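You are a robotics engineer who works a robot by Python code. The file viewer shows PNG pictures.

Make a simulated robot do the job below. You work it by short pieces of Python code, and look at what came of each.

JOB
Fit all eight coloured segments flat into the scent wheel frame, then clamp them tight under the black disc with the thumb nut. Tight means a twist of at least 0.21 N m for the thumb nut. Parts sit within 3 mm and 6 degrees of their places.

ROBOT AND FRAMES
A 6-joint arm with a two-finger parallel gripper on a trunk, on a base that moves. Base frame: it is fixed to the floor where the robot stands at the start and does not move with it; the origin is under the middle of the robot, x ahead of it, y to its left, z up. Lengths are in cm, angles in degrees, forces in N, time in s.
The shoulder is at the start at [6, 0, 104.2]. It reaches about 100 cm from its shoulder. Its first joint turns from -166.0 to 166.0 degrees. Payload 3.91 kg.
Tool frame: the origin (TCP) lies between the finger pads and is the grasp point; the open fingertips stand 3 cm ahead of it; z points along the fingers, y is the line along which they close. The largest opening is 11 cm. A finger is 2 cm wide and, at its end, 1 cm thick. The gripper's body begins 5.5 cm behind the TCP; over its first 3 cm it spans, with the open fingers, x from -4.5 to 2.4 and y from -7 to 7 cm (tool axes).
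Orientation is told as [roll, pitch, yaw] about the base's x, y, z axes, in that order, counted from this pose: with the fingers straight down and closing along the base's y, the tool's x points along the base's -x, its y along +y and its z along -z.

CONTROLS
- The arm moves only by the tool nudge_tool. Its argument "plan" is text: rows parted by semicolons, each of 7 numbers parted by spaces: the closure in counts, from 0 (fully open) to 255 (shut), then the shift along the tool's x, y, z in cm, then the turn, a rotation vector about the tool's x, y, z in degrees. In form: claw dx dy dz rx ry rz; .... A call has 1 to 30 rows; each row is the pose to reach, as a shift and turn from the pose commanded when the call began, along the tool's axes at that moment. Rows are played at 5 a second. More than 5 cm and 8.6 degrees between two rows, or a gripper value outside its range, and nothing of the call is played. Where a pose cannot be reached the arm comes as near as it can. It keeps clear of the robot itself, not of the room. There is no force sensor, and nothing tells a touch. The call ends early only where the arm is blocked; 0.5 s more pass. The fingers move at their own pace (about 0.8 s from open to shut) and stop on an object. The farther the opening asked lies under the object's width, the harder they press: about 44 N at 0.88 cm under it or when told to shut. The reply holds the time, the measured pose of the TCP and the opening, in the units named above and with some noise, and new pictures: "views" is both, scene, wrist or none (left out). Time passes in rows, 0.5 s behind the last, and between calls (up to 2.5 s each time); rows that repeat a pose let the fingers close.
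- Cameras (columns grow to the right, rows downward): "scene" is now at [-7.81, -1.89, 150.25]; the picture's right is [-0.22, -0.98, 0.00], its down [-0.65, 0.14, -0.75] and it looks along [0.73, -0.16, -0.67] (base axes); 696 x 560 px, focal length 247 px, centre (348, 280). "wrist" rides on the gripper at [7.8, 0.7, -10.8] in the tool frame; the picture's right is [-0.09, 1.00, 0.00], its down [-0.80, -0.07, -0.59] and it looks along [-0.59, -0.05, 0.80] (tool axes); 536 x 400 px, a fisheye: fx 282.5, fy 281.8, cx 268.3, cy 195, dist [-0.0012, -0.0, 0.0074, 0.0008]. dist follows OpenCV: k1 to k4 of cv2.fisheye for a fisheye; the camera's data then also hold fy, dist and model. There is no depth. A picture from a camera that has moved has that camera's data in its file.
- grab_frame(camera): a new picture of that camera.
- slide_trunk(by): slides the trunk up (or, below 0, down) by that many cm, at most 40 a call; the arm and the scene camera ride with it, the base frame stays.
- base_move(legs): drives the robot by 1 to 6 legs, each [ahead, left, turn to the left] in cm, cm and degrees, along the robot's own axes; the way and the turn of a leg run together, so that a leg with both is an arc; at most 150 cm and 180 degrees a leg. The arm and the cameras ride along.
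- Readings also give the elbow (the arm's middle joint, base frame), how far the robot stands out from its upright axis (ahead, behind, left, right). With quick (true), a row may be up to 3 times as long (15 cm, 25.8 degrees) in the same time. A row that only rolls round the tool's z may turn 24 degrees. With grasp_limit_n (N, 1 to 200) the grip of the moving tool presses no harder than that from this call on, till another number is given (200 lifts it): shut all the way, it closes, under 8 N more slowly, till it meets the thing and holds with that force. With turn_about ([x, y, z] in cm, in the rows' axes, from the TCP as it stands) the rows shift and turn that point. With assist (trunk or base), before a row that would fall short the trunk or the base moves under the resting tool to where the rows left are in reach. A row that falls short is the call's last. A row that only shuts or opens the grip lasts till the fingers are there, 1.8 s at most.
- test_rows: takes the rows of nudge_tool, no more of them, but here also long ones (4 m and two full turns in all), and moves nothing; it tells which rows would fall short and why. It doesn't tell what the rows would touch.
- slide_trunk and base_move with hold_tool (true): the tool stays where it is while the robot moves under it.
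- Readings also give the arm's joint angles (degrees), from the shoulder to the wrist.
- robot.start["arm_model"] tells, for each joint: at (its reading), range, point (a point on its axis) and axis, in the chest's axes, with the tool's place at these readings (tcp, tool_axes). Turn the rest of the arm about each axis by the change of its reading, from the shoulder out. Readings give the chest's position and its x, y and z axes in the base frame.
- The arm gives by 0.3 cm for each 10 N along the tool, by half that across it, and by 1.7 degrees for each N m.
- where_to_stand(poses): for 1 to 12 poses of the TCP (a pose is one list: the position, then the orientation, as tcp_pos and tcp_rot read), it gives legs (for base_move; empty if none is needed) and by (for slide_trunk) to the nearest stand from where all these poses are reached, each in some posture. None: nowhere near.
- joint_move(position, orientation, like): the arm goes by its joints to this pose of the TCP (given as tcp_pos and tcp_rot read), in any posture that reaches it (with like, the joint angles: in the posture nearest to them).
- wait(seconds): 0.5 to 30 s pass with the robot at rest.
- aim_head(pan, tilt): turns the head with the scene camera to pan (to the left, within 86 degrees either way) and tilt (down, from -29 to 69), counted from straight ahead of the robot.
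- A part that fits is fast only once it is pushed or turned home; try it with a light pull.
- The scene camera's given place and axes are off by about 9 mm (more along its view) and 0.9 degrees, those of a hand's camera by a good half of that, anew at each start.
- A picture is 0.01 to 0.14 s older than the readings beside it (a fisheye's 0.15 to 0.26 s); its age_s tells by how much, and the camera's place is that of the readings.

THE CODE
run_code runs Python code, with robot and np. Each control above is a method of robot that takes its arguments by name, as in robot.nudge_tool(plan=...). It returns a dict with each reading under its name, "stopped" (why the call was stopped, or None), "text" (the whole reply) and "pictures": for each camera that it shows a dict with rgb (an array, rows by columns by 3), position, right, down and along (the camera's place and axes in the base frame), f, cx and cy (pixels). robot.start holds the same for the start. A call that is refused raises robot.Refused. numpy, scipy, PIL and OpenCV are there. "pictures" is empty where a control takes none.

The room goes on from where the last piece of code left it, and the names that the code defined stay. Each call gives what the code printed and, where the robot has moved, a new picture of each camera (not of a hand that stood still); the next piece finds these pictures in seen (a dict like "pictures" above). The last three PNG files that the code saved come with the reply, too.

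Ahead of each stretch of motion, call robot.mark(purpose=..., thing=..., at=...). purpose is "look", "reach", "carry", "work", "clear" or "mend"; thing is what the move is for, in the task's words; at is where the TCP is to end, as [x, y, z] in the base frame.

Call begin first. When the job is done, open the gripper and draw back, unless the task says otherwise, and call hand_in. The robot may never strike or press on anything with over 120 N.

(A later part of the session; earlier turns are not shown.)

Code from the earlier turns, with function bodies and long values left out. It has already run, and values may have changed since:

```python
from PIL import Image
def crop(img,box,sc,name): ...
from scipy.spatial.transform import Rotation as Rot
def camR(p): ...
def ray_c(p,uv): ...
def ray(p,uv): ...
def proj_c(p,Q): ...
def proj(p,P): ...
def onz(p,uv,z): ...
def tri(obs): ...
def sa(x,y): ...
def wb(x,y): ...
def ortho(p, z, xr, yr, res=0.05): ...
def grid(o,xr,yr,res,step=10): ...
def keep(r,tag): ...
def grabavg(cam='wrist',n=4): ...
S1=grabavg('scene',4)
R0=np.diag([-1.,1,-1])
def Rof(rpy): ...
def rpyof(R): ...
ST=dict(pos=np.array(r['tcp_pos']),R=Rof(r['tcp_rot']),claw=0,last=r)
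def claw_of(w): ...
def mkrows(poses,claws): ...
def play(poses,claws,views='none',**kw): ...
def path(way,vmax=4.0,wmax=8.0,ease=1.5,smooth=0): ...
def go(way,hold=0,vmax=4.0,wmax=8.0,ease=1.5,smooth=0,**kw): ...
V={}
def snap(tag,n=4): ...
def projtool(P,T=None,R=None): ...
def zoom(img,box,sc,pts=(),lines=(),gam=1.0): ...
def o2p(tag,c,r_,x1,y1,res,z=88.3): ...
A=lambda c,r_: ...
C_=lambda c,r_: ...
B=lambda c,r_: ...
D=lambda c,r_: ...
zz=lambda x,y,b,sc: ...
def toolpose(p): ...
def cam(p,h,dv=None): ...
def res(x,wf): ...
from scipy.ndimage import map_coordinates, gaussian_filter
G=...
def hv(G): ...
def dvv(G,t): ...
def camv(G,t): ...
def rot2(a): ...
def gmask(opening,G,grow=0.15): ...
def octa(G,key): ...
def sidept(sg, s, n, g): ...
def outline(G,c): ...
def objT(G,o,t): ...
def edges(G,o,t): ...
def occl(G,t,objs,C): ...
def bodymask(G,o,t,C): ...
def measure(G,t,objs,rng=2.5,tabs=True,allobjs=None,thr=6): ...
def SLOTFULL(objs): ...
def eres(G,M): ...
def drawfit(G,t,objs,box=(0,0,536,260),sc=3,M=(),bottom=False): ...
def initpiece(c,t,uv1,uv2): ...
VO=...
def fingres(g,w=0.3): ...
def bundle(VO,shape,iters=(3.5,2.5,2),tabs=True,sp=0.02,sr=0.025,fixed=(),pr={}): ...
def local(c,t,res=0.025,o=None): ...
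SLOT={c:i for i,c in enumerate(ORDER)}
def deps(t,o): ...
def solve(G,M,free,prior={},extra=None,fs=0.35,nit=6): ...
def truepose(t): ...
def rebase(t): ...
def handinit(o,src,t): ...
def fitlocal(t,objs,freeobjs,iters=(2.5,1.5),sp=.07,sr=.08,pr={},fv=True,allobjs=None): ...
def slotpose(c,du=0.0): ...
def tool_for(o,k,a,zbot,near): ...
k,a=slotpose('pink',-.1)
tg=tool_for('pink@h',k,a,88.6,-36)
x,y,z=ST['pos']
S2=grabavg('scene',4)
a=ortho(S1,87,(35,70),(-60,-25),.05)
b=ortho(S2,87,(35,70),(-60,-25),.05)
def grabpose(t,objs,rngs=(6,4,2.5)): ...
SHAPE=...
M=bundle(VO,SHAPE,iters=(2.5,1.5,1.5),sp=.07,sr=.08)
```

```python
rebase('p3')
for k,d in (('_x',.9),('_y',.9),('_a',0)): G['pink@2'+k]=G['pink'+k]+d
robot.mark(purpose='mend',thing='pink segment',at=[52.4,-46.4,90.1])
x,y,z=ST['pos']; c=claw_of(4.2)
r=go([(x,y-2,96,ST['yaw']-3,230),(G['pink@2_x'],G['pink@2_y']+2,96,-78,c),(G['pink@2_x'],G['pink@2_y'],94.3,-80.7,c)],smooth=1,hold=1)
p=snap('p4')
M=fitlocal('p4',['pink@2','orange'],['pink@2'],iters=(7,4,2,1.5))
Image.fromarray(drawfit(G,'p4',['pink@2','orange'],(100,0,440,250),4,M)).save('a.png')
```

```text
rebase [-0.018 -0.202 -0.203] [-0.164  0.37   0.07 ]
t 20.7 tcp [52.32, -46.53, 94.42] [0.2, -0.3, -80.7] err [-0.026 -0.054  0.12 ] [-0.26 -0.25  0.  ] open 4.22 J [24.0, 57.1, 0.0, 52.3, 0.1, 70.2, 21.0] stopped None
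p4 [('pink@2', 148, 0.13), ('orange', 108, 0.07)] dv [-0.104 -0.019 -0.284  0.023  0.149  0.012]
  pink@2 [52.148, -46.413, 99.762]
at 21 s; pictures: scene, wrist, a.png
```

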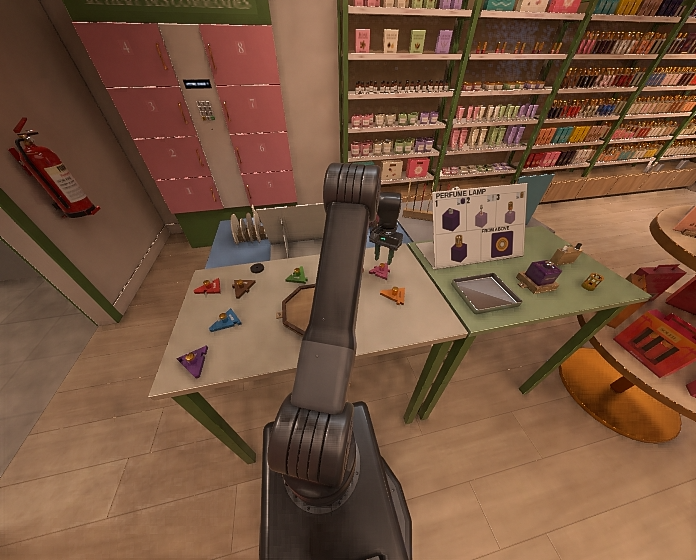

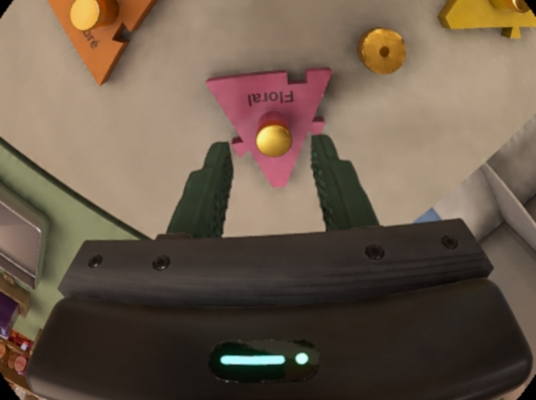

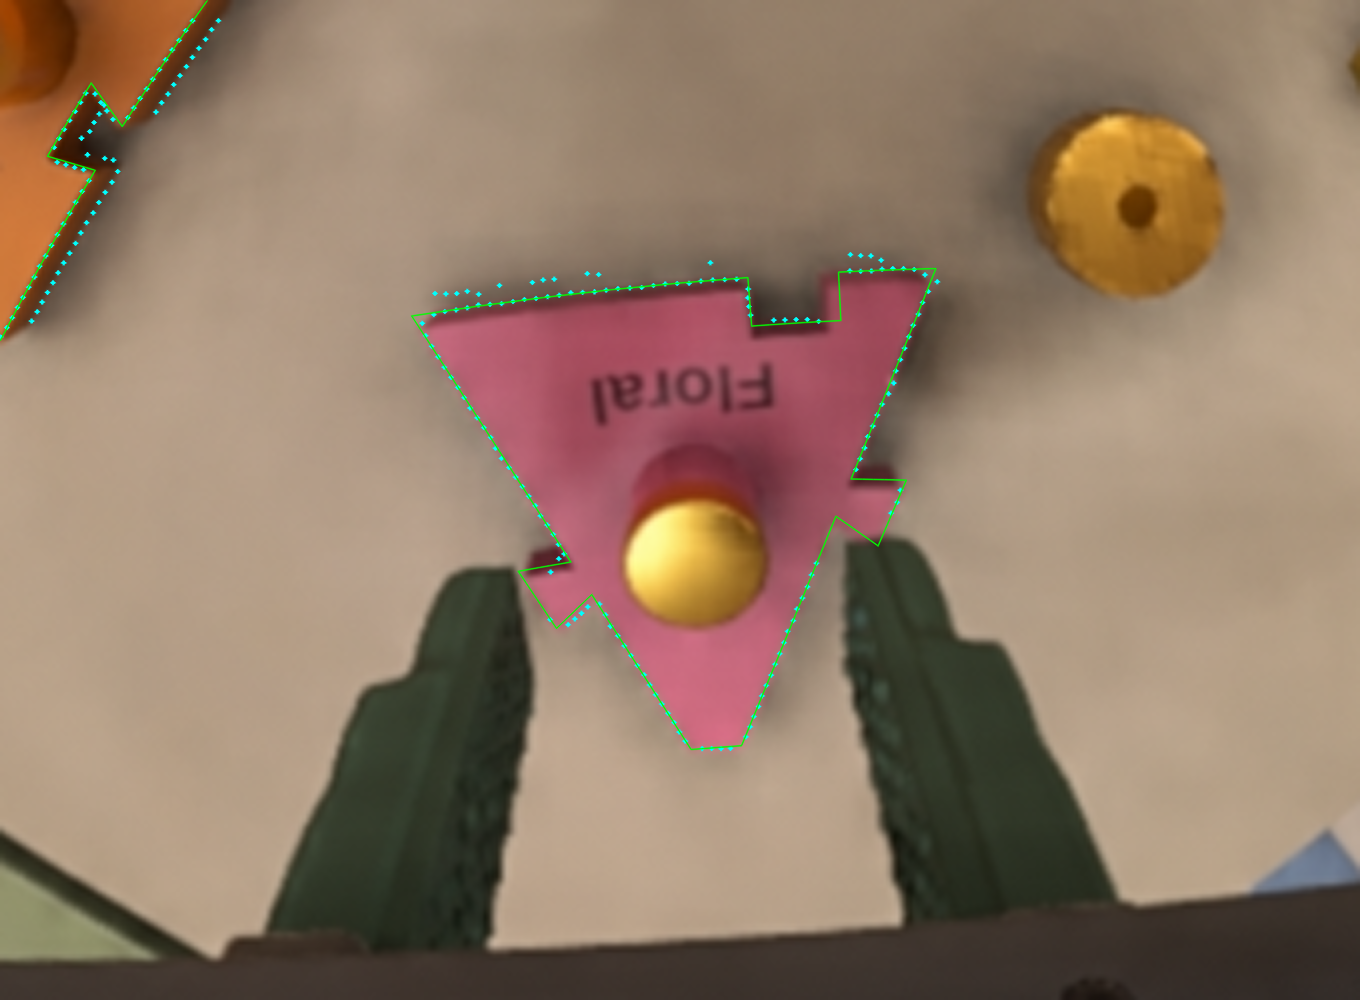

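```python
def measure(G,t,objs,rng=2.5,tabs=True,allobjs=None,thr=5):
    p=V[t]; C=camv(G,t); allobjs=allobjs or objs
    if 'f32' not in p: p['f32']=gaussian_filter(p['rgb'].astype(np.float32),(0.5,0.5,0))
    im=p['f32']; m0=gmask(p.get('opening',11.0),G)|occl(G,t,allobjs,C)
    out=[]; coarse=rng>2.6
    for o in objs:
        m=m0.copy()
        for o2 in allobjs:
            if '@h' in o2 and o2!=o: m|=bodymask(G,o2,t,C)
            if o=='frame' and '@f' in o2: m|=bodymask(G,o2,t,C)
        full=SLOTFULL(allobjs)
        A,B,dn,kinds=edges(G,o,t); S=[]
        for i,(a,b,d,k) in enumerate(zip(A,B,dn,kinds)):
            if k=='t' and (not tabs or coarse): continue
            Lg=np.linalg.norm(b-a); e=(b-a)/Lg; nrm=np.cross(e,-d/np.linalg.norm(d))
            pl=np.linalg.norm(proj(C,a)-proj(C,b))
            if pl<7 or pl>1000: continue
            mg=2.8/pl; fs=np.linspace(mg,1-mg,max(1,int(pl/3)))
            for f in fs:
                X=a+f*(b-a); facing=nrm@(C['position']-X)>0
                if k=='fi' and i==8 and abs((0.5-f)*Lg-G['kv'])<1.2: continue
                u=proj(C,np.array([X,X+.01*e,X+d,X+.01*nrm])); tg=u[1]-u[0]; tg/=np.linalg.norm(tg); n=np.array([-tg[1],tg[0]])
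                if n@(u[3]-u[0])<0: n=-n
                wall=abs((u[2]-u[0])@n)
                if k=='fo' and facing: continue
                infr=('@f' in o) or (k=='fi' and (i-8) in full)
                if not facing: lv=[(0,1.0,0)]
                elif wall>(2.0 if coarse else 3.0): lv=[(0,.7,-1)]+([] if infr else [(1,.7,0 if '@h' in o else 1)])
                else: continue
                for l,w,pol in lv:
                    q=u[0] if l==0 else u[2]
                    if not(3<q[0]<532 and 3<q[1]<396): continue
                    rg=min(rng,wall*.5) if (facing and pol==0) else rng
                    S.append((i,f,l,w,q[0],q[1],n[0],n[1],rg,pol))
        if not S: continue
        S=np.array(S); ds=np.arange(-rng-1,rng+1.01,.25); q=S[:,4:6].copy(); n=S[:,6:8]; tg=np.c_[n[:,1],-n[:,0]]
        prof=0
        for j in(-1,0,1):
            U=q[:,None]+ds[None,:,None]*n[:,None]+j*tg[:,None]
            prof=prof+np.stack([map_coordinates(im[...,c],[U[...,1],U[...,0]],order=3,mode='nearest') for c in range(3)],-1)/3
        U=q[:,None]+np.array([-1.5,0,1.5])[None,:,None]*n[:,None]
        bad=map_coordinates(m,[U[...,1],U[...,0]],order=0,mode='nearest').any(1)
        dg=np.gradient(prof,.25,axis=1); gr=np.linalg.norm(dg,axis=2); lum=dg.sum(2)
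        for j in range(len(S)):
            if bad[j]: continue
            g_=gr[j]; pk=[k for k in range(1,len(ds)-1) if g_[k]>=g_[k-1] and g_[k]>g_[k+1] and abs(ds[k])<=S[j,8] and g_[k]>thr and lum[j,k]*S[j,9]>=0]
            if not pk: continue
            k=max(pk,key=lambda k:g_[k]*np.exp(-.5*(ds[k]/S[j,8])**2)); d=ds[k]+.25*.5*(g_[k-1]-g_[k+1])/(g_[k-1]-2*g_[k]+g_[k+1])
            S[j,4:6]+=d*n[j]; S[j,8]=-1
        S=S[S[:,8]<0]
        if len(S): out.append((t,o,S))
    return out
def fitlocal(t,objs,freeobjs,iters=(5,3,2,1.5),sp=.08,sr=.1,pr={},fv=True,allobjs=None):
    free=(['%s_d%d'%(t,i) for i in range(6)] if fv else []); prior={k:(0,(sp if i<3 else sr)/.3) for i,k in enumerate(free)}
    for o in freeobjs:
        ks=[o+k for k in (('_x','_y','_a')+(('_z','_rx','_ry') if '@h' in o else ()))]; free+=ks
        if '@h' in o:
            prior[o+'_z']=(G[o+'_z'],.05/.3); prior[o+'_rx']=(G[o+'_rx'],.3/.3); prior[o+'_ry']=(G[o+'_ry'],.3/.3)
    prior.update(pr)
    for rg in iters:
        M=measure(G,t,objs,rg,allobjs=allobjs); sd=solve(G,M,free,prior,fs=max(.35,rg/3 if rg>2.6 else 0))
    es=eres(G,M); print(t,[(m[1],len(e),round(float(np.median(np.abs(e))),2)) for m,e in zip(M,es)],'dv',dvv(G,t))
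    for o in freeobjs: print(' ',o,[round(G[o+k],3) for k in('_x','_y','_a','_z','_rx','_ry') if o+k in G])
    return M
G.update(kv=-1.81,knw=.62); SHAPE=[k for k in SHAPE if k not in('kv','knw')]
M=fitlocal('p4',['pink@2','orange'],['pink@2']); VO['p4']=['pink@2','orange']
Image.fromarray(drawfit(G,'p4',['pink@2','orange'],(100,0,440,250),3,M)).save('a.png')
ST['R']=Rot.from_rotvec([-.06,-.28,0],degrees=True).as_matrix()@ST['R']
def rebase(t,w=1.0):
    P,R=truepose(t); e=Rot.from_matrix(R@ST['R'].T).as_rotvec(degrees=True); print('rebase',P-ST['pos'],e)
    ST['pos']=ST['pos']+w*(P-ST['pos']); ST['R']=Rot.from_rotvec([0,0,w*e[2]],degrees=True).as_matrix()@ST['R']
rebase('p4')
```

```text
p4 [('pink@2', 179, 0.09), ('orange', 106, 0.04)] dv [ 0.062  0.043  0.063 -0.017 -0.025 -0.04 ]
  pink@2 [52.378, -46.637, 99.694]
rebase [-0.165  0.033  0.165] [-0.098  0.013 -0.207]
at 21 s; pictures: a.png
```

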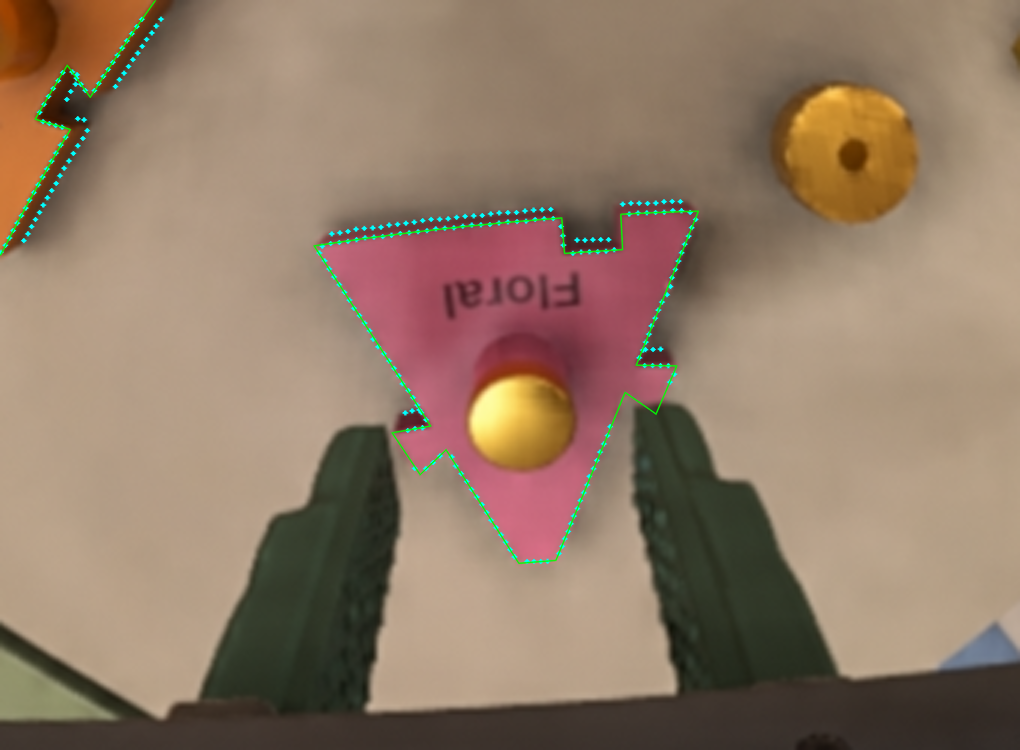

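```python
ZG=G['zt']+G['th']+0.2+3
tgt=(G['pink@2_x'],G['pink@2_y'],ZG,G['pink@2_a']-180)
P,C,y=path([tgt],vmax=2.0); P+=[P[-1]]*2; C+=[C[-1],255]
r=play(P,C,grasp_limit_n=200); ST['yaw']=y
p=snap('p5')
for k in('_x','_y','_a'): G['pink@3'+k]=G['pink@2'+k]
M=fitlocal('p5',['pink@3','orange'],['pink@3'])
handinit('pink@h','pink@3','p5')
robot.mark(purpose='carry',thing='pink segment',at=[52.3,-11.3,91.2])
x,y,z=ST['pos']
r=go([(x,y,z+1.2,ST['yaw'])],vmax=.8)
p=snap('p6')
Image.fromarray(np.hstack([drawfit(G,'p5',['pink@h'],(170,60,370,240),4),drawfit(G,'p6',['pink@h'],(170,60,370,240),4)])).save('a.png')
```

```text
t 22.5 tcp [52.56, -46.58, 90.15] [0.1, -0.2, -80.3] err [0.182 0.057 0.017] [-0.18 -0.13  0.01] open 2.06 J [23.9, 60.3, 0.0, 53.2, 0.2, 66.2, 20.5] stopped None
p5 [('pink@3', 167, 0.09), ('orange', 116, 0.06)] dv [-0.084  0.089  0.008 -0.055  0.044  0.01 ]
  pink@3 [52.349, -46.631, 99.808]
pink@h [ 0.165 -0.029 -3.294] -179.80555194858744 -0.18385808908807666 0.06289048710635015
t 23.8 tcp [52.54, -46.71, 91.45] [0.0, -0.1, -80.3] err [ 0.162 -0.073  0.117] [-0.1  -0.02  0.01] open 2.06 J [23.9, 59.6, 0.0, 52.6, 0.1, 67.7, 20.6] stopped None
at 24 s; pictures: scene, wrist, a.png
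```

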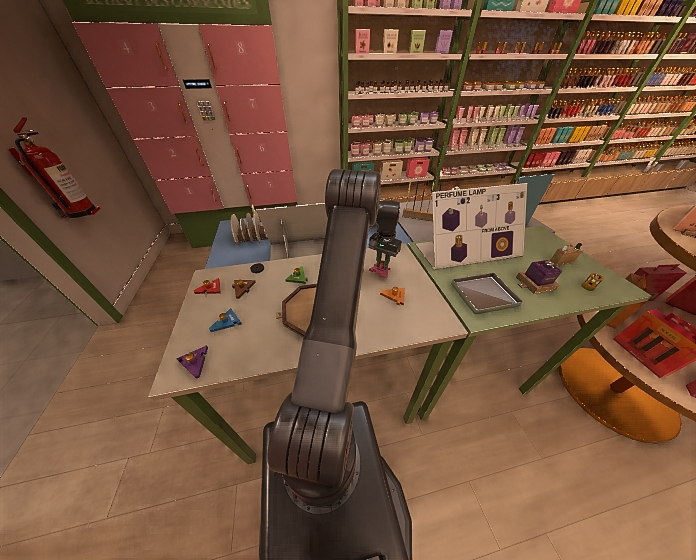

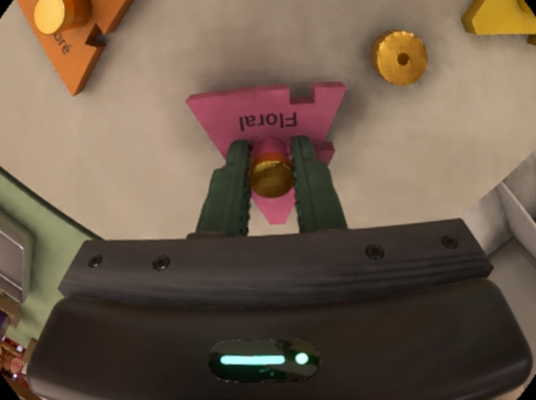

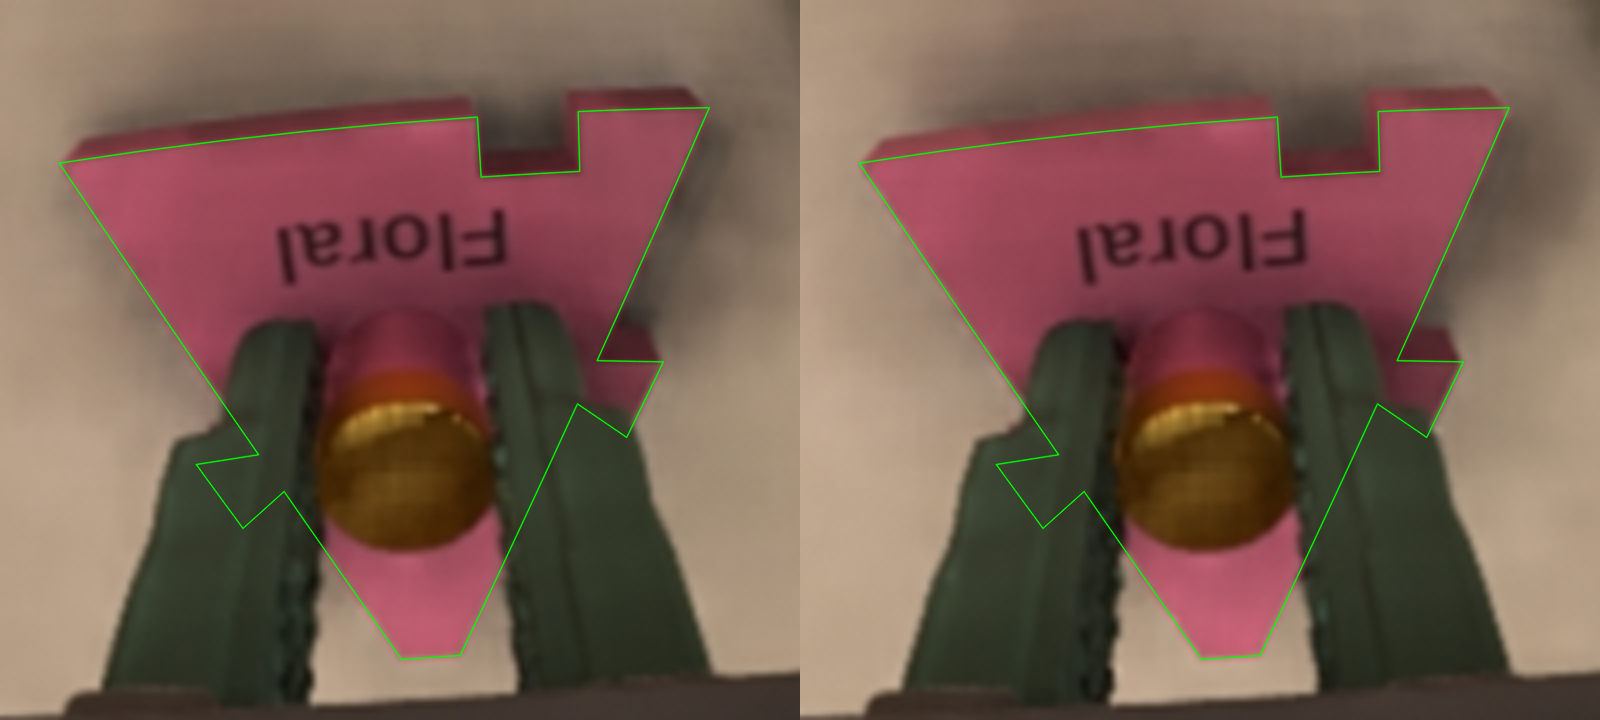

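```python
k,a=slotpose('pink',-.1); tg=tool_for('pink@h',k,a,88.3,-36); print(tg)
x,y,z=ST['pos']
r=go([(x,y+1,94.5,ST['yaw']),(x-.5,y+6,95.6,ST['yaw']+7),(tg[0]-.3,tg[1]-2,95.6,tg[3]),(tg[0],tg[1],94.6,tg[3]),tg],vmax=3,ease=2.5,smooth=1,hold=1)
p=snap('p7')
M=fitlocal('p7',['frame','pink@h'],['pink@h'],sp=.12,sr=.12)
Image.fromarray(drawfit(G,'p7',['frame','pink@h'],(100,30,460,250),4,M)).save('a.png')
```

```text
(np.float64(52.23063366707428), np.float64(-11.307171226661561), np.float64(92.6914058163944), np.float64(-36.2517025706685))
t 28.1 tcp [52.14, -11.36, 92.53] [-0.2, -0.1, -36.0] err [-0.091 -0.053 -0.161] [-0.22  0.04  0.25] open 2.06 J [-3.7, 30.1, 0.0, 110.1, -0.3, 39.6, 4.2] stopped None
p7 [('frame', 218, 0.1), ('pink@h', 163, 0.12)] dv [-0.144  0.174  0.053 -0.014  0.031  0.011]
  pink@h [0.15, -0.033, -179.796, -3.272, 0.148, 0.101]
at 28 s; pictures: scene, wrist, a.png
```

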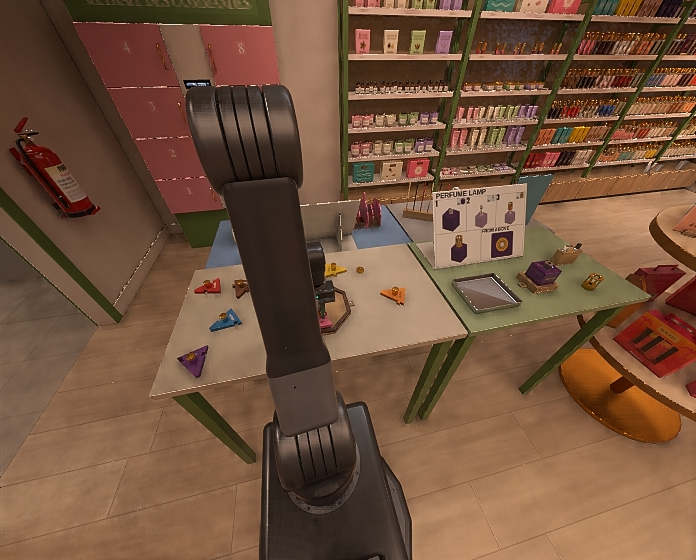

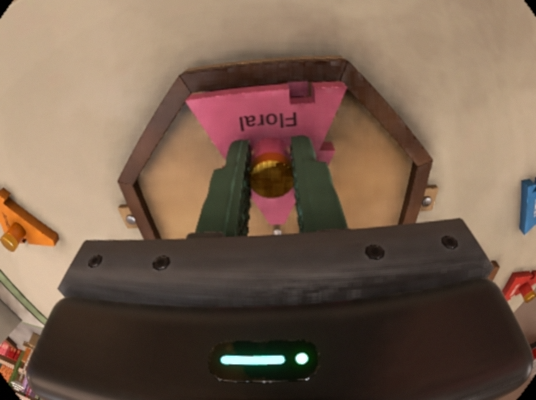

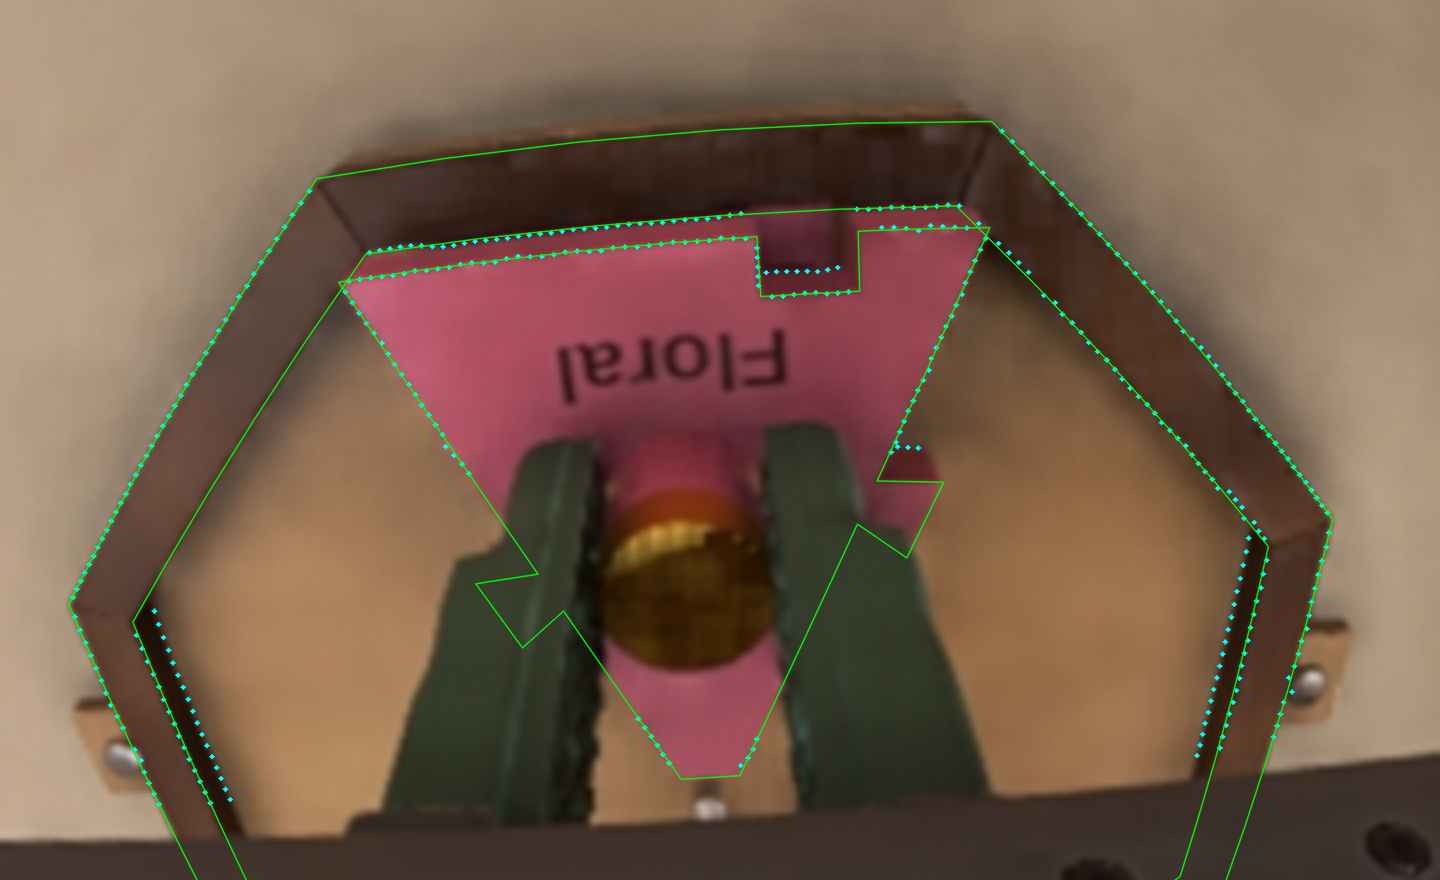

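```python
def inslot(c,X):
    a=G['fa']+45*SLOT[c]; return (np.atleast_2d(X)[:,:2]-[G['fx'],G['fy']])@rot2(a)
print('key',inslot('pink',onz(camv(G,'p3'),[zz(x,y,(100,30),4) for x,y in((762,173),(851,169),(851,228),(767,231))],G['zrim'])))
def offs(o,t):
    c=o.split('@')[0]; P,R=objT(G,o,t); K=P+R@np.array([G['uk'],0,-G['th']]); uv=inslot(c,K)[0]
    da=(np.degrees(np.arctan2(R[1,0],R[0,0]))-G['fa']-45*SLOT[c]+180)%360-180
    L,_=outline(G,c); zs=(P+np.c_[L,np.full(len(L),-G['th'])]@R.T)[:,2]-G['zfl']
    print('%s du %.3f dv %.3f da %.2f  above floor %.3f (%.2f..%.2f)'%(o,uv[0]-G['uk'],uv[1],da,K[2]-G['zfl'],zs.min(),zs.max()))
    return K,da
offs('pink@h','p7')
VO['p5']=['pink@3','orange']; VO['p7']=['frame','pink@h']
pr={'pink@h_z':(-3.294,.1)}
M=bundle(VO,SHAPE,iters=(2,1.5),sp=.08,sr=.1,pr=pr)
offs('pink@h','p7'); print([G['pink@h'+k] for k in('_x','_y','_z','_a','_rx','_ry')])
print('key',inslot('pink',onz(camv(G,'p3'),[zz(x,y,(100,30),4) for x,y in((762,173),(851,169),(851,228),(767,231))],G['zrim'])))
Image.fromarray(np.hstack([zoom(V['p7']['rgb'],(275,70,335,115),14,gam=.7),zoom(V['p6']['rgb'],(275,70,335,115),14,gam=.7)])).save('a.png')
```

```text
key [[10.039 -1.209]
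 [10.042 -2.441]
 [ 9.176 -2.417]
 [ 9.187 -1.233]]
pink@h du 0.099 dv -0.091 da 0.21  above floor 1.388 (1.38..1.39)
n 2911 mad 0.079 fing [-0.479 -0.631  0.733 -0.322 -0.349 -0.543 -0.342  1.338]
{'hx': (-0.758, 0.046), 'hy': (-0.219, 0.042), 'hz': (0.533, 0.044), 'hrx': (0.224, 0.057), 'hry': (0.056, 0.069), 'hrz': (-0.086, 0.109), 'fx': (57.509, 0.058), 'fy': (-15.172, 0.057), 'fa': (143.896, 0.111), 'fw': (0.964, 0.029), 'ain': (9.983, 0.017), 'aout': (11.194, 0.018), 'zrim': (87.583, 0.057), 'zfl': (86.828, 0.059), 'zt': (85.774, 0.058), 'th': (1.106, 0.007), 'a': (10.022, 0.018), 'u0': (1.287, 0.011), 's0': (5.449, 0.014), 's7': (6.656, 0.014), 's6': (9.056, 0.034), 's2': (6.639, 0.034), 'tw0': (0.358, 0.018), 'tw1': (0.639, 0.017), 'tl': (0.892, 0.008), 'nw0': (0.436, 0.012), 'nw1': (0.726, 0.013), 'nl': (0.9, 0.007), 'knl': (0.796, 0.005)}
w1 [-0.079 -0.107  0.151  0.128 -0.019 -0.142]
w2 [ 0.06   0.165  0.089 -0.122  0.06   0.347]
w3 [-0.002 -0.108 -0.091  0.053  0.041 -0.136]
p1 [-0.1   -0.08  -0.082 -0.027 -0.011  0.02 ]
p2 [ 0.058  0.016 -0.027 -0.017  0.017 -0.04 ]
p3 [ 0.178 -0.059 -0.1    0.078 -0.045 -0.02 ]
p4 [ 0.073 -0.012  0.049 -0.014 -0.019 -0.029]
p5 [-0.073  0.031 -0.016 -0.038  0.05   0.019]
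p7 [-0.115  0.153  0.026  0.001  0.033  0.007]
pink@h du 0.088 dv -0.093 da 0.28  above floor 1.384 (1.37..1.40)
[0.18226250151569773, -0.01966135982216894, -3.2959087022945113, -179.77112702329117, 0.38804957138078744, 0.043916704652333695]
key [[10.053 -1.212]
 [10.055 -2.445]
 [ 9.188 -2.421]
 [ 9.2   -1.235]]
at 28 s; pictures: a.png
```

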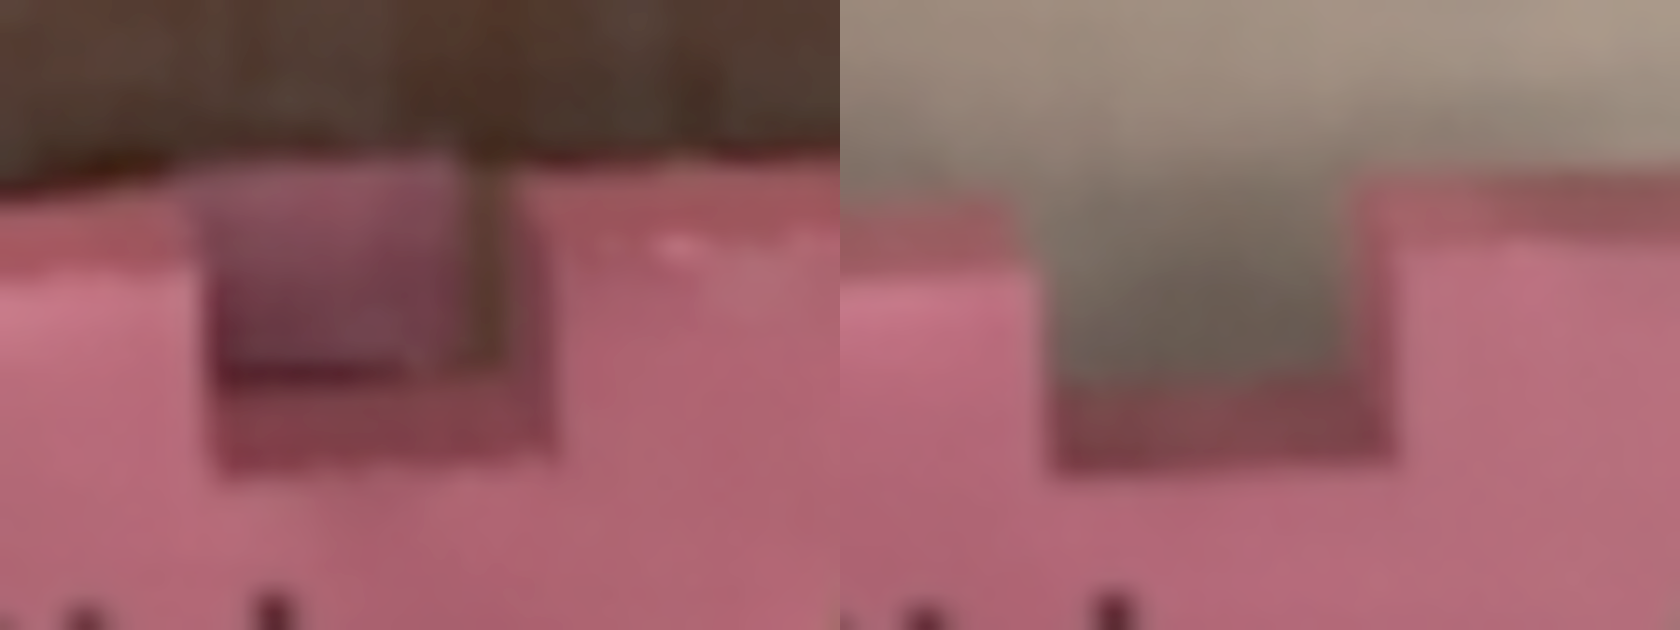

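```python
DU=-0.10
def correct(o,t,h,du=None,dv=0.,da=0.,gain=1.0):
    """target (x,y,z,yaw) in commanded terms that brings the held piece to its place, underside h above the floor"""
    c=o.split('@')[0]; K,e=offs(o,t); a=G['fa']+45*SLOT[c]
    k=np.array([G['fx'],G['fy']])+rot2(a)@np.array([G['uk']+(DU if du is None else du),dv])
    d=(k-K[:2])*gain; dz=G['zfl']+h-K[2]
    return (ST['pos'][0]+d[0],ST['pos'][1]+d[1],ST['pos'][2]+dz,rpyof(ST['R'])[2]+360*round((ST['yaw']-rpyof(ST['R'])[2])/360)+(da-e)*gain)
def handprior(o): return {o+'_z':(G[o+'_z'],.02/.3),o+'_rx':(G[o+'_rx'],.2/.3),o+'_ry':(G[o+'_ry'],.2/.3)}
tg=correct('pink@h','p7',0.92,dv=-.015); print(tg,ST['pos'])
r=go([tg],vmax=.4,ease=1)
p=snap('p8')
M=fitlocal('p8',['frame','pink@h'],['pink@h'],sp=.12,sr=.12,pr=handprior('pink@h')); offs('pink@h','p8')
Image.fromarray(zoom(V['p8']['rgb'],(170,55,370,130),8,gam=.7)).save('a.png')
```

```text
pink@h du 0.088 dv -0.093 da 0.28  above floor 1.384 (1.37..1.40)
(np.float64(52.33656048917936), np.float64(-11.48136674783947), np.float64(92.2277617310363), np.float64(-36.53046140246357)) [ 52.231 -11.307  92.691]
t 29.2 tcp [52.39, -11.35, 92.07] [-0.2, 0.0, -36.6] err [ 0.053  0.131 -0.158] [-0.16  0.12 -0.07] open 2.06 J [-3.6, 31.0, 0.0, 109.8, -0.3, 39.1, 4.4] stopped None
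p8 [('frame', 202, 0.09), ('pink@h', 165, 0.11)] dv [ 0.028 -0.113  0.049  0.165  0.229 -0.067]
  pink@h [0.174, -0.01, -179.659, -3.301, 0.49, 0.267]
pink@h du -0.235 dv 0.083 da -0.14  above floor 0.890 (0.84..0.95)
at 29 s; pictures: scene, wrist, a.png
```

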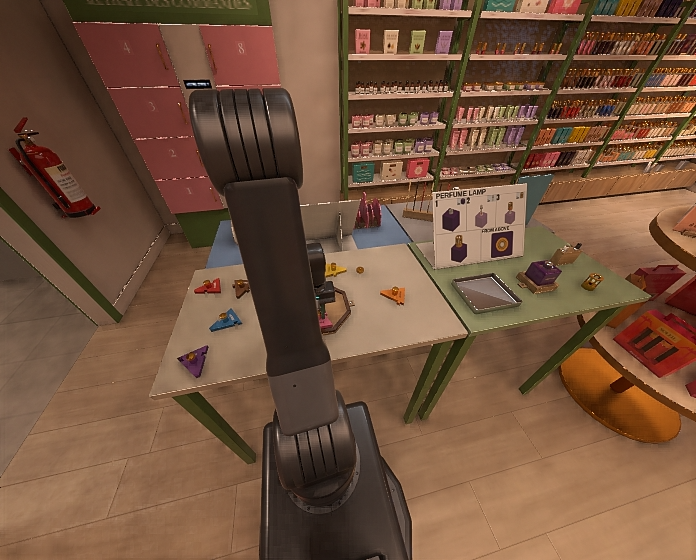

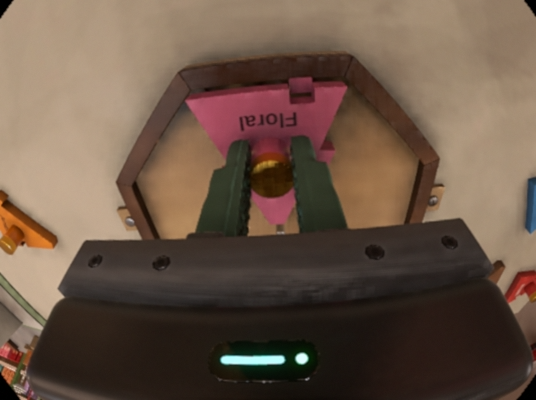

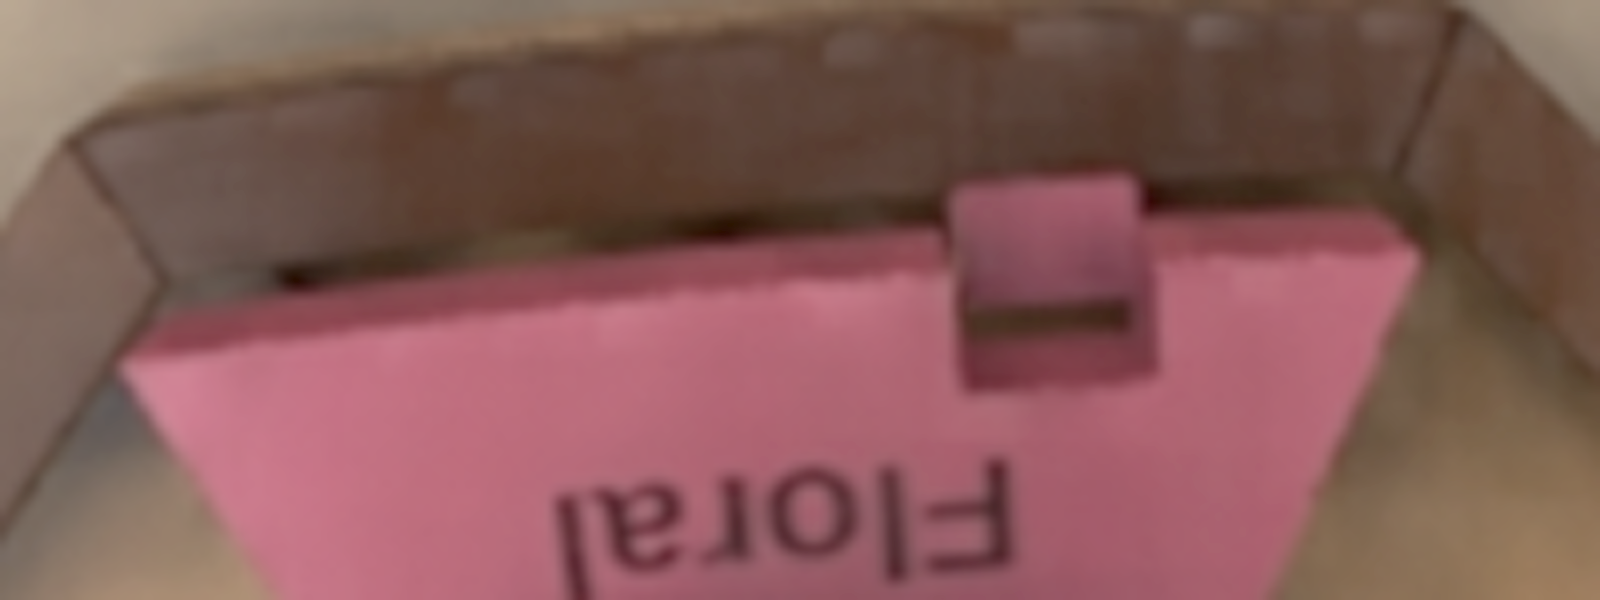

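```python
p=snap('p8b'); print(p['age_s'],V['p8']['age_s'],V['p7']['age_s']); print(p['allpos'],V['p8']['allpos'],V['p7']['allpos'])
M=fitlocal('p8b',['frame','pink@h'],['pink@h'],sp=.12,sr=.12,pr=handprior('pink@h')); offs('pink@h','p8b')
M=fitlocal('p6',['orange','yellow','pink@h'],[],sp=.12,sr=.12)
for t in('p1','p2','p3','p4','p5','p6','p7','p8','p8b'):
    P,R=truepose(t); c=V[t]['cmd']; print(t,P-c[0],Rot.from_matrix(R@c[1].T).as_rotvec(degrees=True),'reading',V[t]['tcp'][0]-c[0],'cam',toolpose(V[t])[0]-c[0])
fr=[robot.grab_frame(camera='wrist')['pictures']['wrist']['rgb'].astype(float) for i in range(2)]; print(np.std(fr[0]-fr[1]))
```

```text
0.179 0.179 0.167
[[ 46.49  -6.1  102.91]
 [ 46.49  -6.1  102.91]
 [ 46.49  -6.1  102.91]
 [ 46.49  -6.1  102.91]] [[ 46.49  -6.1  102.91]
 [ 46.49  -6.1  102.91]
 [ 46.49  -6.1  102.91]
 [ 46.49  -6.1  102.91]] [[ 46.4   -6.04 103.41]
 [ 46.4   -6.04 103.41]
 [ 46.4   -6.04 103.41]
 [ 46.4   -6.04 103.41]]
p8b [('frame', 202, 0.11), ('pink@h', 164, 0.11)] dv [ 0.028 -0.112  0.049  0.158  0.222 -0.072]
  pink@h [0.173, -0.012, -179.663, -3.3, 0.555, 0.365]
pink@h du -0.232 dv 0.084 da -0.15  above floor 0.891 (0.83..0.96)
p6 [('orange', 110, 0.05), ('yellow', 32, 0.09), ('pink@h', 173, 0.21)] dv [-0.075  0.1   -0.094  0.07  -0.083 -0.061]
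p1 [-0.378 -0.025 -0.071] [ 0.061 -0.347 -0.246] reading [-0.185  0.08  -0.09 ] cam [-0.278  0.055  0.011]
p2 [ 0.122 -0.04   0.   ] [0.297 0.219 0.176] reading [ 0.251 -0.219  0.021] cam [ 0.063 -0.056  0.027]
p3 [ 0.01  -0.224 -0.231] [-0.141  0.357  0.045] reading [ 0.045 -0.191 -0.26 ] cam [-0.168 -0.165 -0.131]
p4 [-0.154 -0.022  0.151] [-0.156 -0.261 -0.195] reading [-0.026 -0.054  0.12 ] cam [-0.226 -0.01   0.102]
p5 [-0.028  0.116  0.07 ] [-0.015 -0.186 -0.072] reading [0.182 0.057 0.017] cam [0.045 0.086 0.086]
p6 [0.062 0.019 0.076] [ 0.054 -0.102 -0.059] reading [ 0.162 -0.073  0.117] cam [ 0.137 -0.081  0.169]
p7 [-0.058  0.173 -0.078] [-0.138  0.081  0.198] reading [-0.091 -0.053 -0.161] cam [ 0.057  0.019 -0.103]
p8 [ 0.016 -0.018 -0.101] [ 0.071  0.334 -0.056] reading [ 0.053  0.131 -0.158] cam [-0.012  0.095 -0.15 ]
p8b [ 0.016 -0.017 -0.101] [ 0.064  0.328 -0.061] reading [ 0.053  0.131 -0.158] cam [-0.012  0.095 -0.15 ]
5.62708621083091
at 29 s; pictures: none, as the robot has not moved
```

```python
r=robot.wait(seconds=0.5); ST['last']=r; print(r['clock'],r['tcp_pos'],r['tcp_rot'],r['joint angles'])
p=snap('p9')
for k,v in zip(('_rx','_ry'),(0.1,0.05)): G['pink@h'+k]=v
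M=fitlocal('p9',['frame','pink@h'],['pink@h'],sp=.12,sr=.12,pr=handprior('pink@h')); offs('pink@h','p9')
for t in('p8','p9'):
    P,R=truepose(t); c=V[t]['cmd']; print(t,P-c[0],Rot.from_matrix(R@c[1].T).as_rotvec(degrees=True))
```

```text
29.7 [52.38, -11.36, 92.07] [-0.1, 0.0, -36.6] [-3.5, 31.0, 0.0, 109.8, -0.2, 39.1, 4.4]
p9 [('frame', 182, 0.09), ('pink@h', 164, 0.12)] dv [ 0.004 -0.069 -0.01   0.036  0.026 -0.095]
  pink@h [0.171, -0.01, -179.712, -3.294, 0.202, 0.266]
pink@h du -0.205 dv 0.070 da -0.25  above floor 0.836 (0.80..0.87)
p8 [ 0.016 -0.018 -0.101] [ 0.071  0.334 -0.056]
p9 [-0.01   0.021 -0.163] [-0.024  0.131 -0.107]
at 30 s; pictures: scene, wrist
```

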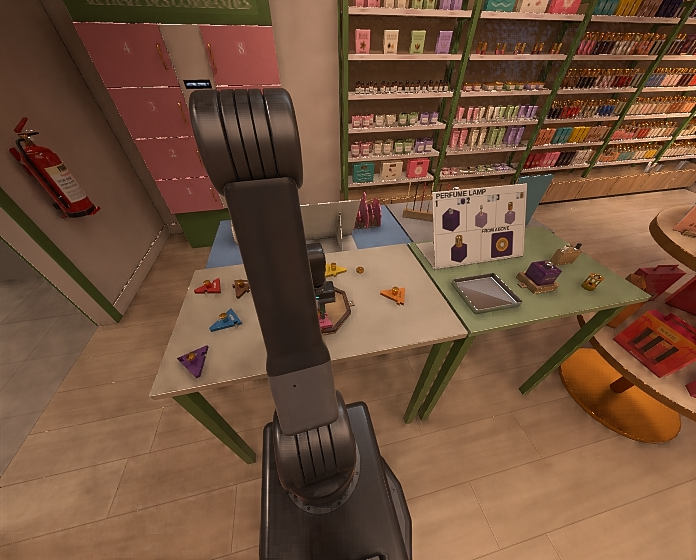

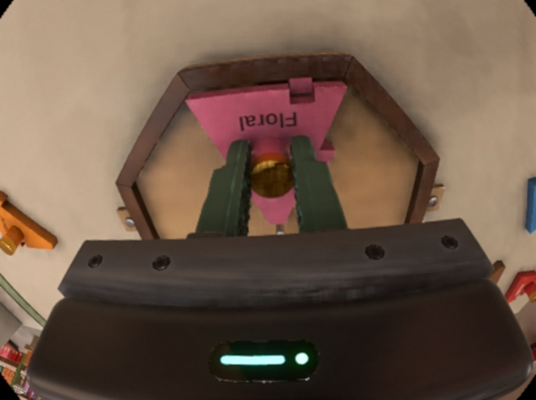

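```python
tg=correct('pink@h','p9',0.84,du=-.13,dv=-.01)
t2=(tg[0],tg[1],tg[2]-.55,tg[3])
mk=lambda q:(np.array(q[:3],float),Rof([0,0,q[3]]))
t15=(tg[0],tg[1],tg[2]-.25,tg[3])
r=play([mk(tg),mk(t15),mk(t2)],[255]*3); ST['yaw']=tg[3]
p=snap('p10')
M=fitlocal('p10',['frame','pink@h'],['pink@h'],sp=.12,sr=.12,pr={'pink@h_rx':(G['pink@h_rx'],2),'pink@h_ry':(G['pink@h_ry'],2)}); offs('pink@h','p10')
Image.fromarray(zoom(V['p10']['rgb'],(170,55,370,130),8,gam=.7)).save('a.png')
```

```text
pink@h du -0.205 dv 0.070 da -0.25  above floor 0.836 (0.80..0.87)
t 30.6 tcp [52.32, -11.35, 91.6] [0.0, 0.1, -36.1] err [-0.003  0.023 -0.082] [0.06 0.08 0.18] open 2.06 J [-3.4, 31.7, 0.0, 109.9, 0.1, 38.5, 3.7] stopped None
p10 [('frame', 176, 0.09), ('pink@h', 164, 0.15)] dv [-0.029 -0.059  0.043  0.037  0.     0.017]
  pink@h [0.185, -0.01, -179.62, -3.305, 0.499, 0.099]
pink@h du -0.152 dv 0.014 da 0.27  above floor 0.383 (0.35..0.44)
at 31 s; pictures: scene, wrist, a.png
```

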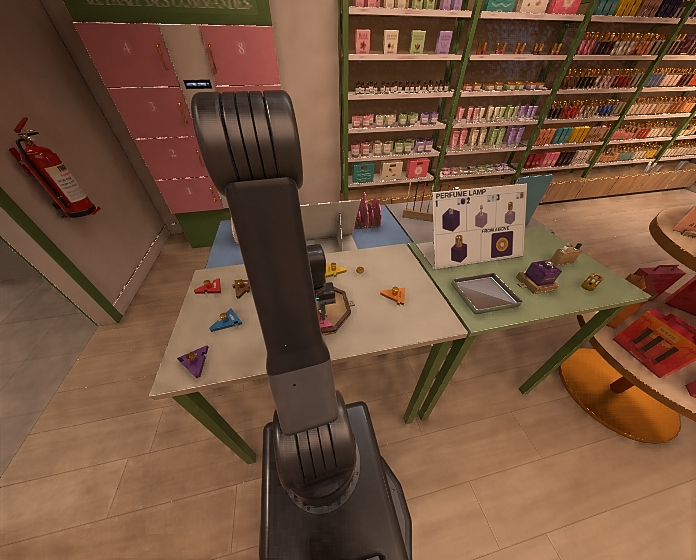

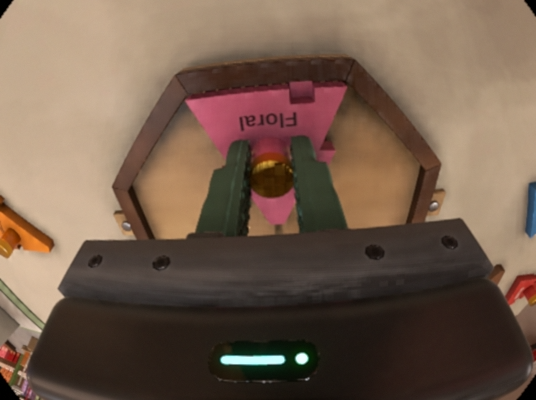

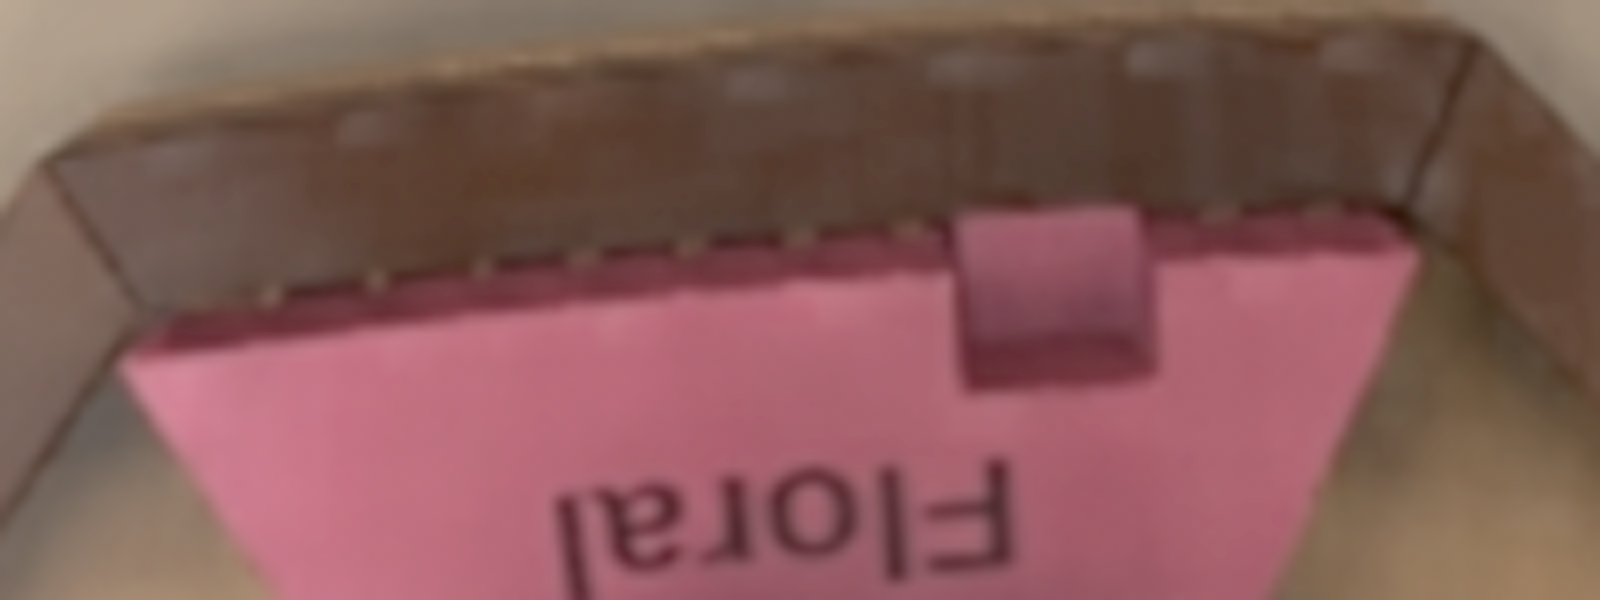

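```python
tg=correct('pink@h','p10',-0.04,du=-.11,dv=0,gain=.7)
r=play([mk(tg),mk(tg)],[255,255]); ST['yaw']=tg[3]
p=snap('p11')
M=fitlocal('p11',['frame','pink@h'],['pink@h'],sp=.12,sr=.12,pr={'pink@h_rx':(G['pink@h_rx'],2),'pink@h_ry':(G['pink@h_ry'],2)}); K,e=offs('pink@h','p11')
CO=claw_of(4.0)
robot.mark(purpose='clear',thing='pink segment',at=[tg[0],tg[1],96.0])
r=play([mk(tg)]+[mk((tg[0],tg[1],tg[2]+d,tg[3])) for d in(1,3,4.8)],[CO]*4)
p=snap('p12')
G['pink@f_x'],G['pink@f_y'],G['pink@f_a']=K[0],K[1],G['fa']+e
M=fitlocal('p12',['frame','pink@f'],['pink@f'],sp=.12,sr=.12); offs('pink@f','p12')
Image.fromarray(drawfit(G,'p12',['frame','pink@f'],(100,20,460,250),4,M)).save('a.png')
```

```text
pink@h du -0.152 dv 0.014 da 0.27  above floor 0.383 (0.35..0.44)
t 31.1 tcp [52.32, -11.36, 91.21] [0.0, 0.0, -36.1] err [ 0.015 -0.012 -0.049] [0.   0.   0.38] open 2.06 J [-3.4, 32.2, 0.0, 110.1, 0.2, 37.7, 3.5] stopped None
p11 [('frame', 167, 0.1), ('pink@h', 150, 0.18)] dv [-0.042 -0.087 -0.149  0.055  0.022 -0.047]
  pink@h [0.215, 0.003, -179.381, -3.286, 0.938, -1.202]
pink@h du -0.184 dv 0.003 da 0.51  above floor -0.004 (-0.15..0.11)
t 32.7 tcp [52.22, -11.26, 95.73] [0.0, 0.0, -36.1] err [-0.085  0.088 -0.329] [0.   0.   0.38] open 4.05 J [-3.3, 26.0, 0.0, 108.1, 0.2, 45.9, 3.5] stopped None
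p12 [('frame', 170, 0.1), ('pink@f', 127, 0.09)] dv [-0.074 -0.033  0.026  0.078 -0.14   0.057]
  pink@f [52.407, -11.507, 143.506]
pink@f du -0.139 dv 0.045 da -0.39  above floor 0.000 (0.00..0.00)
at 33 s; pictures: scene, wrist, a.png
```

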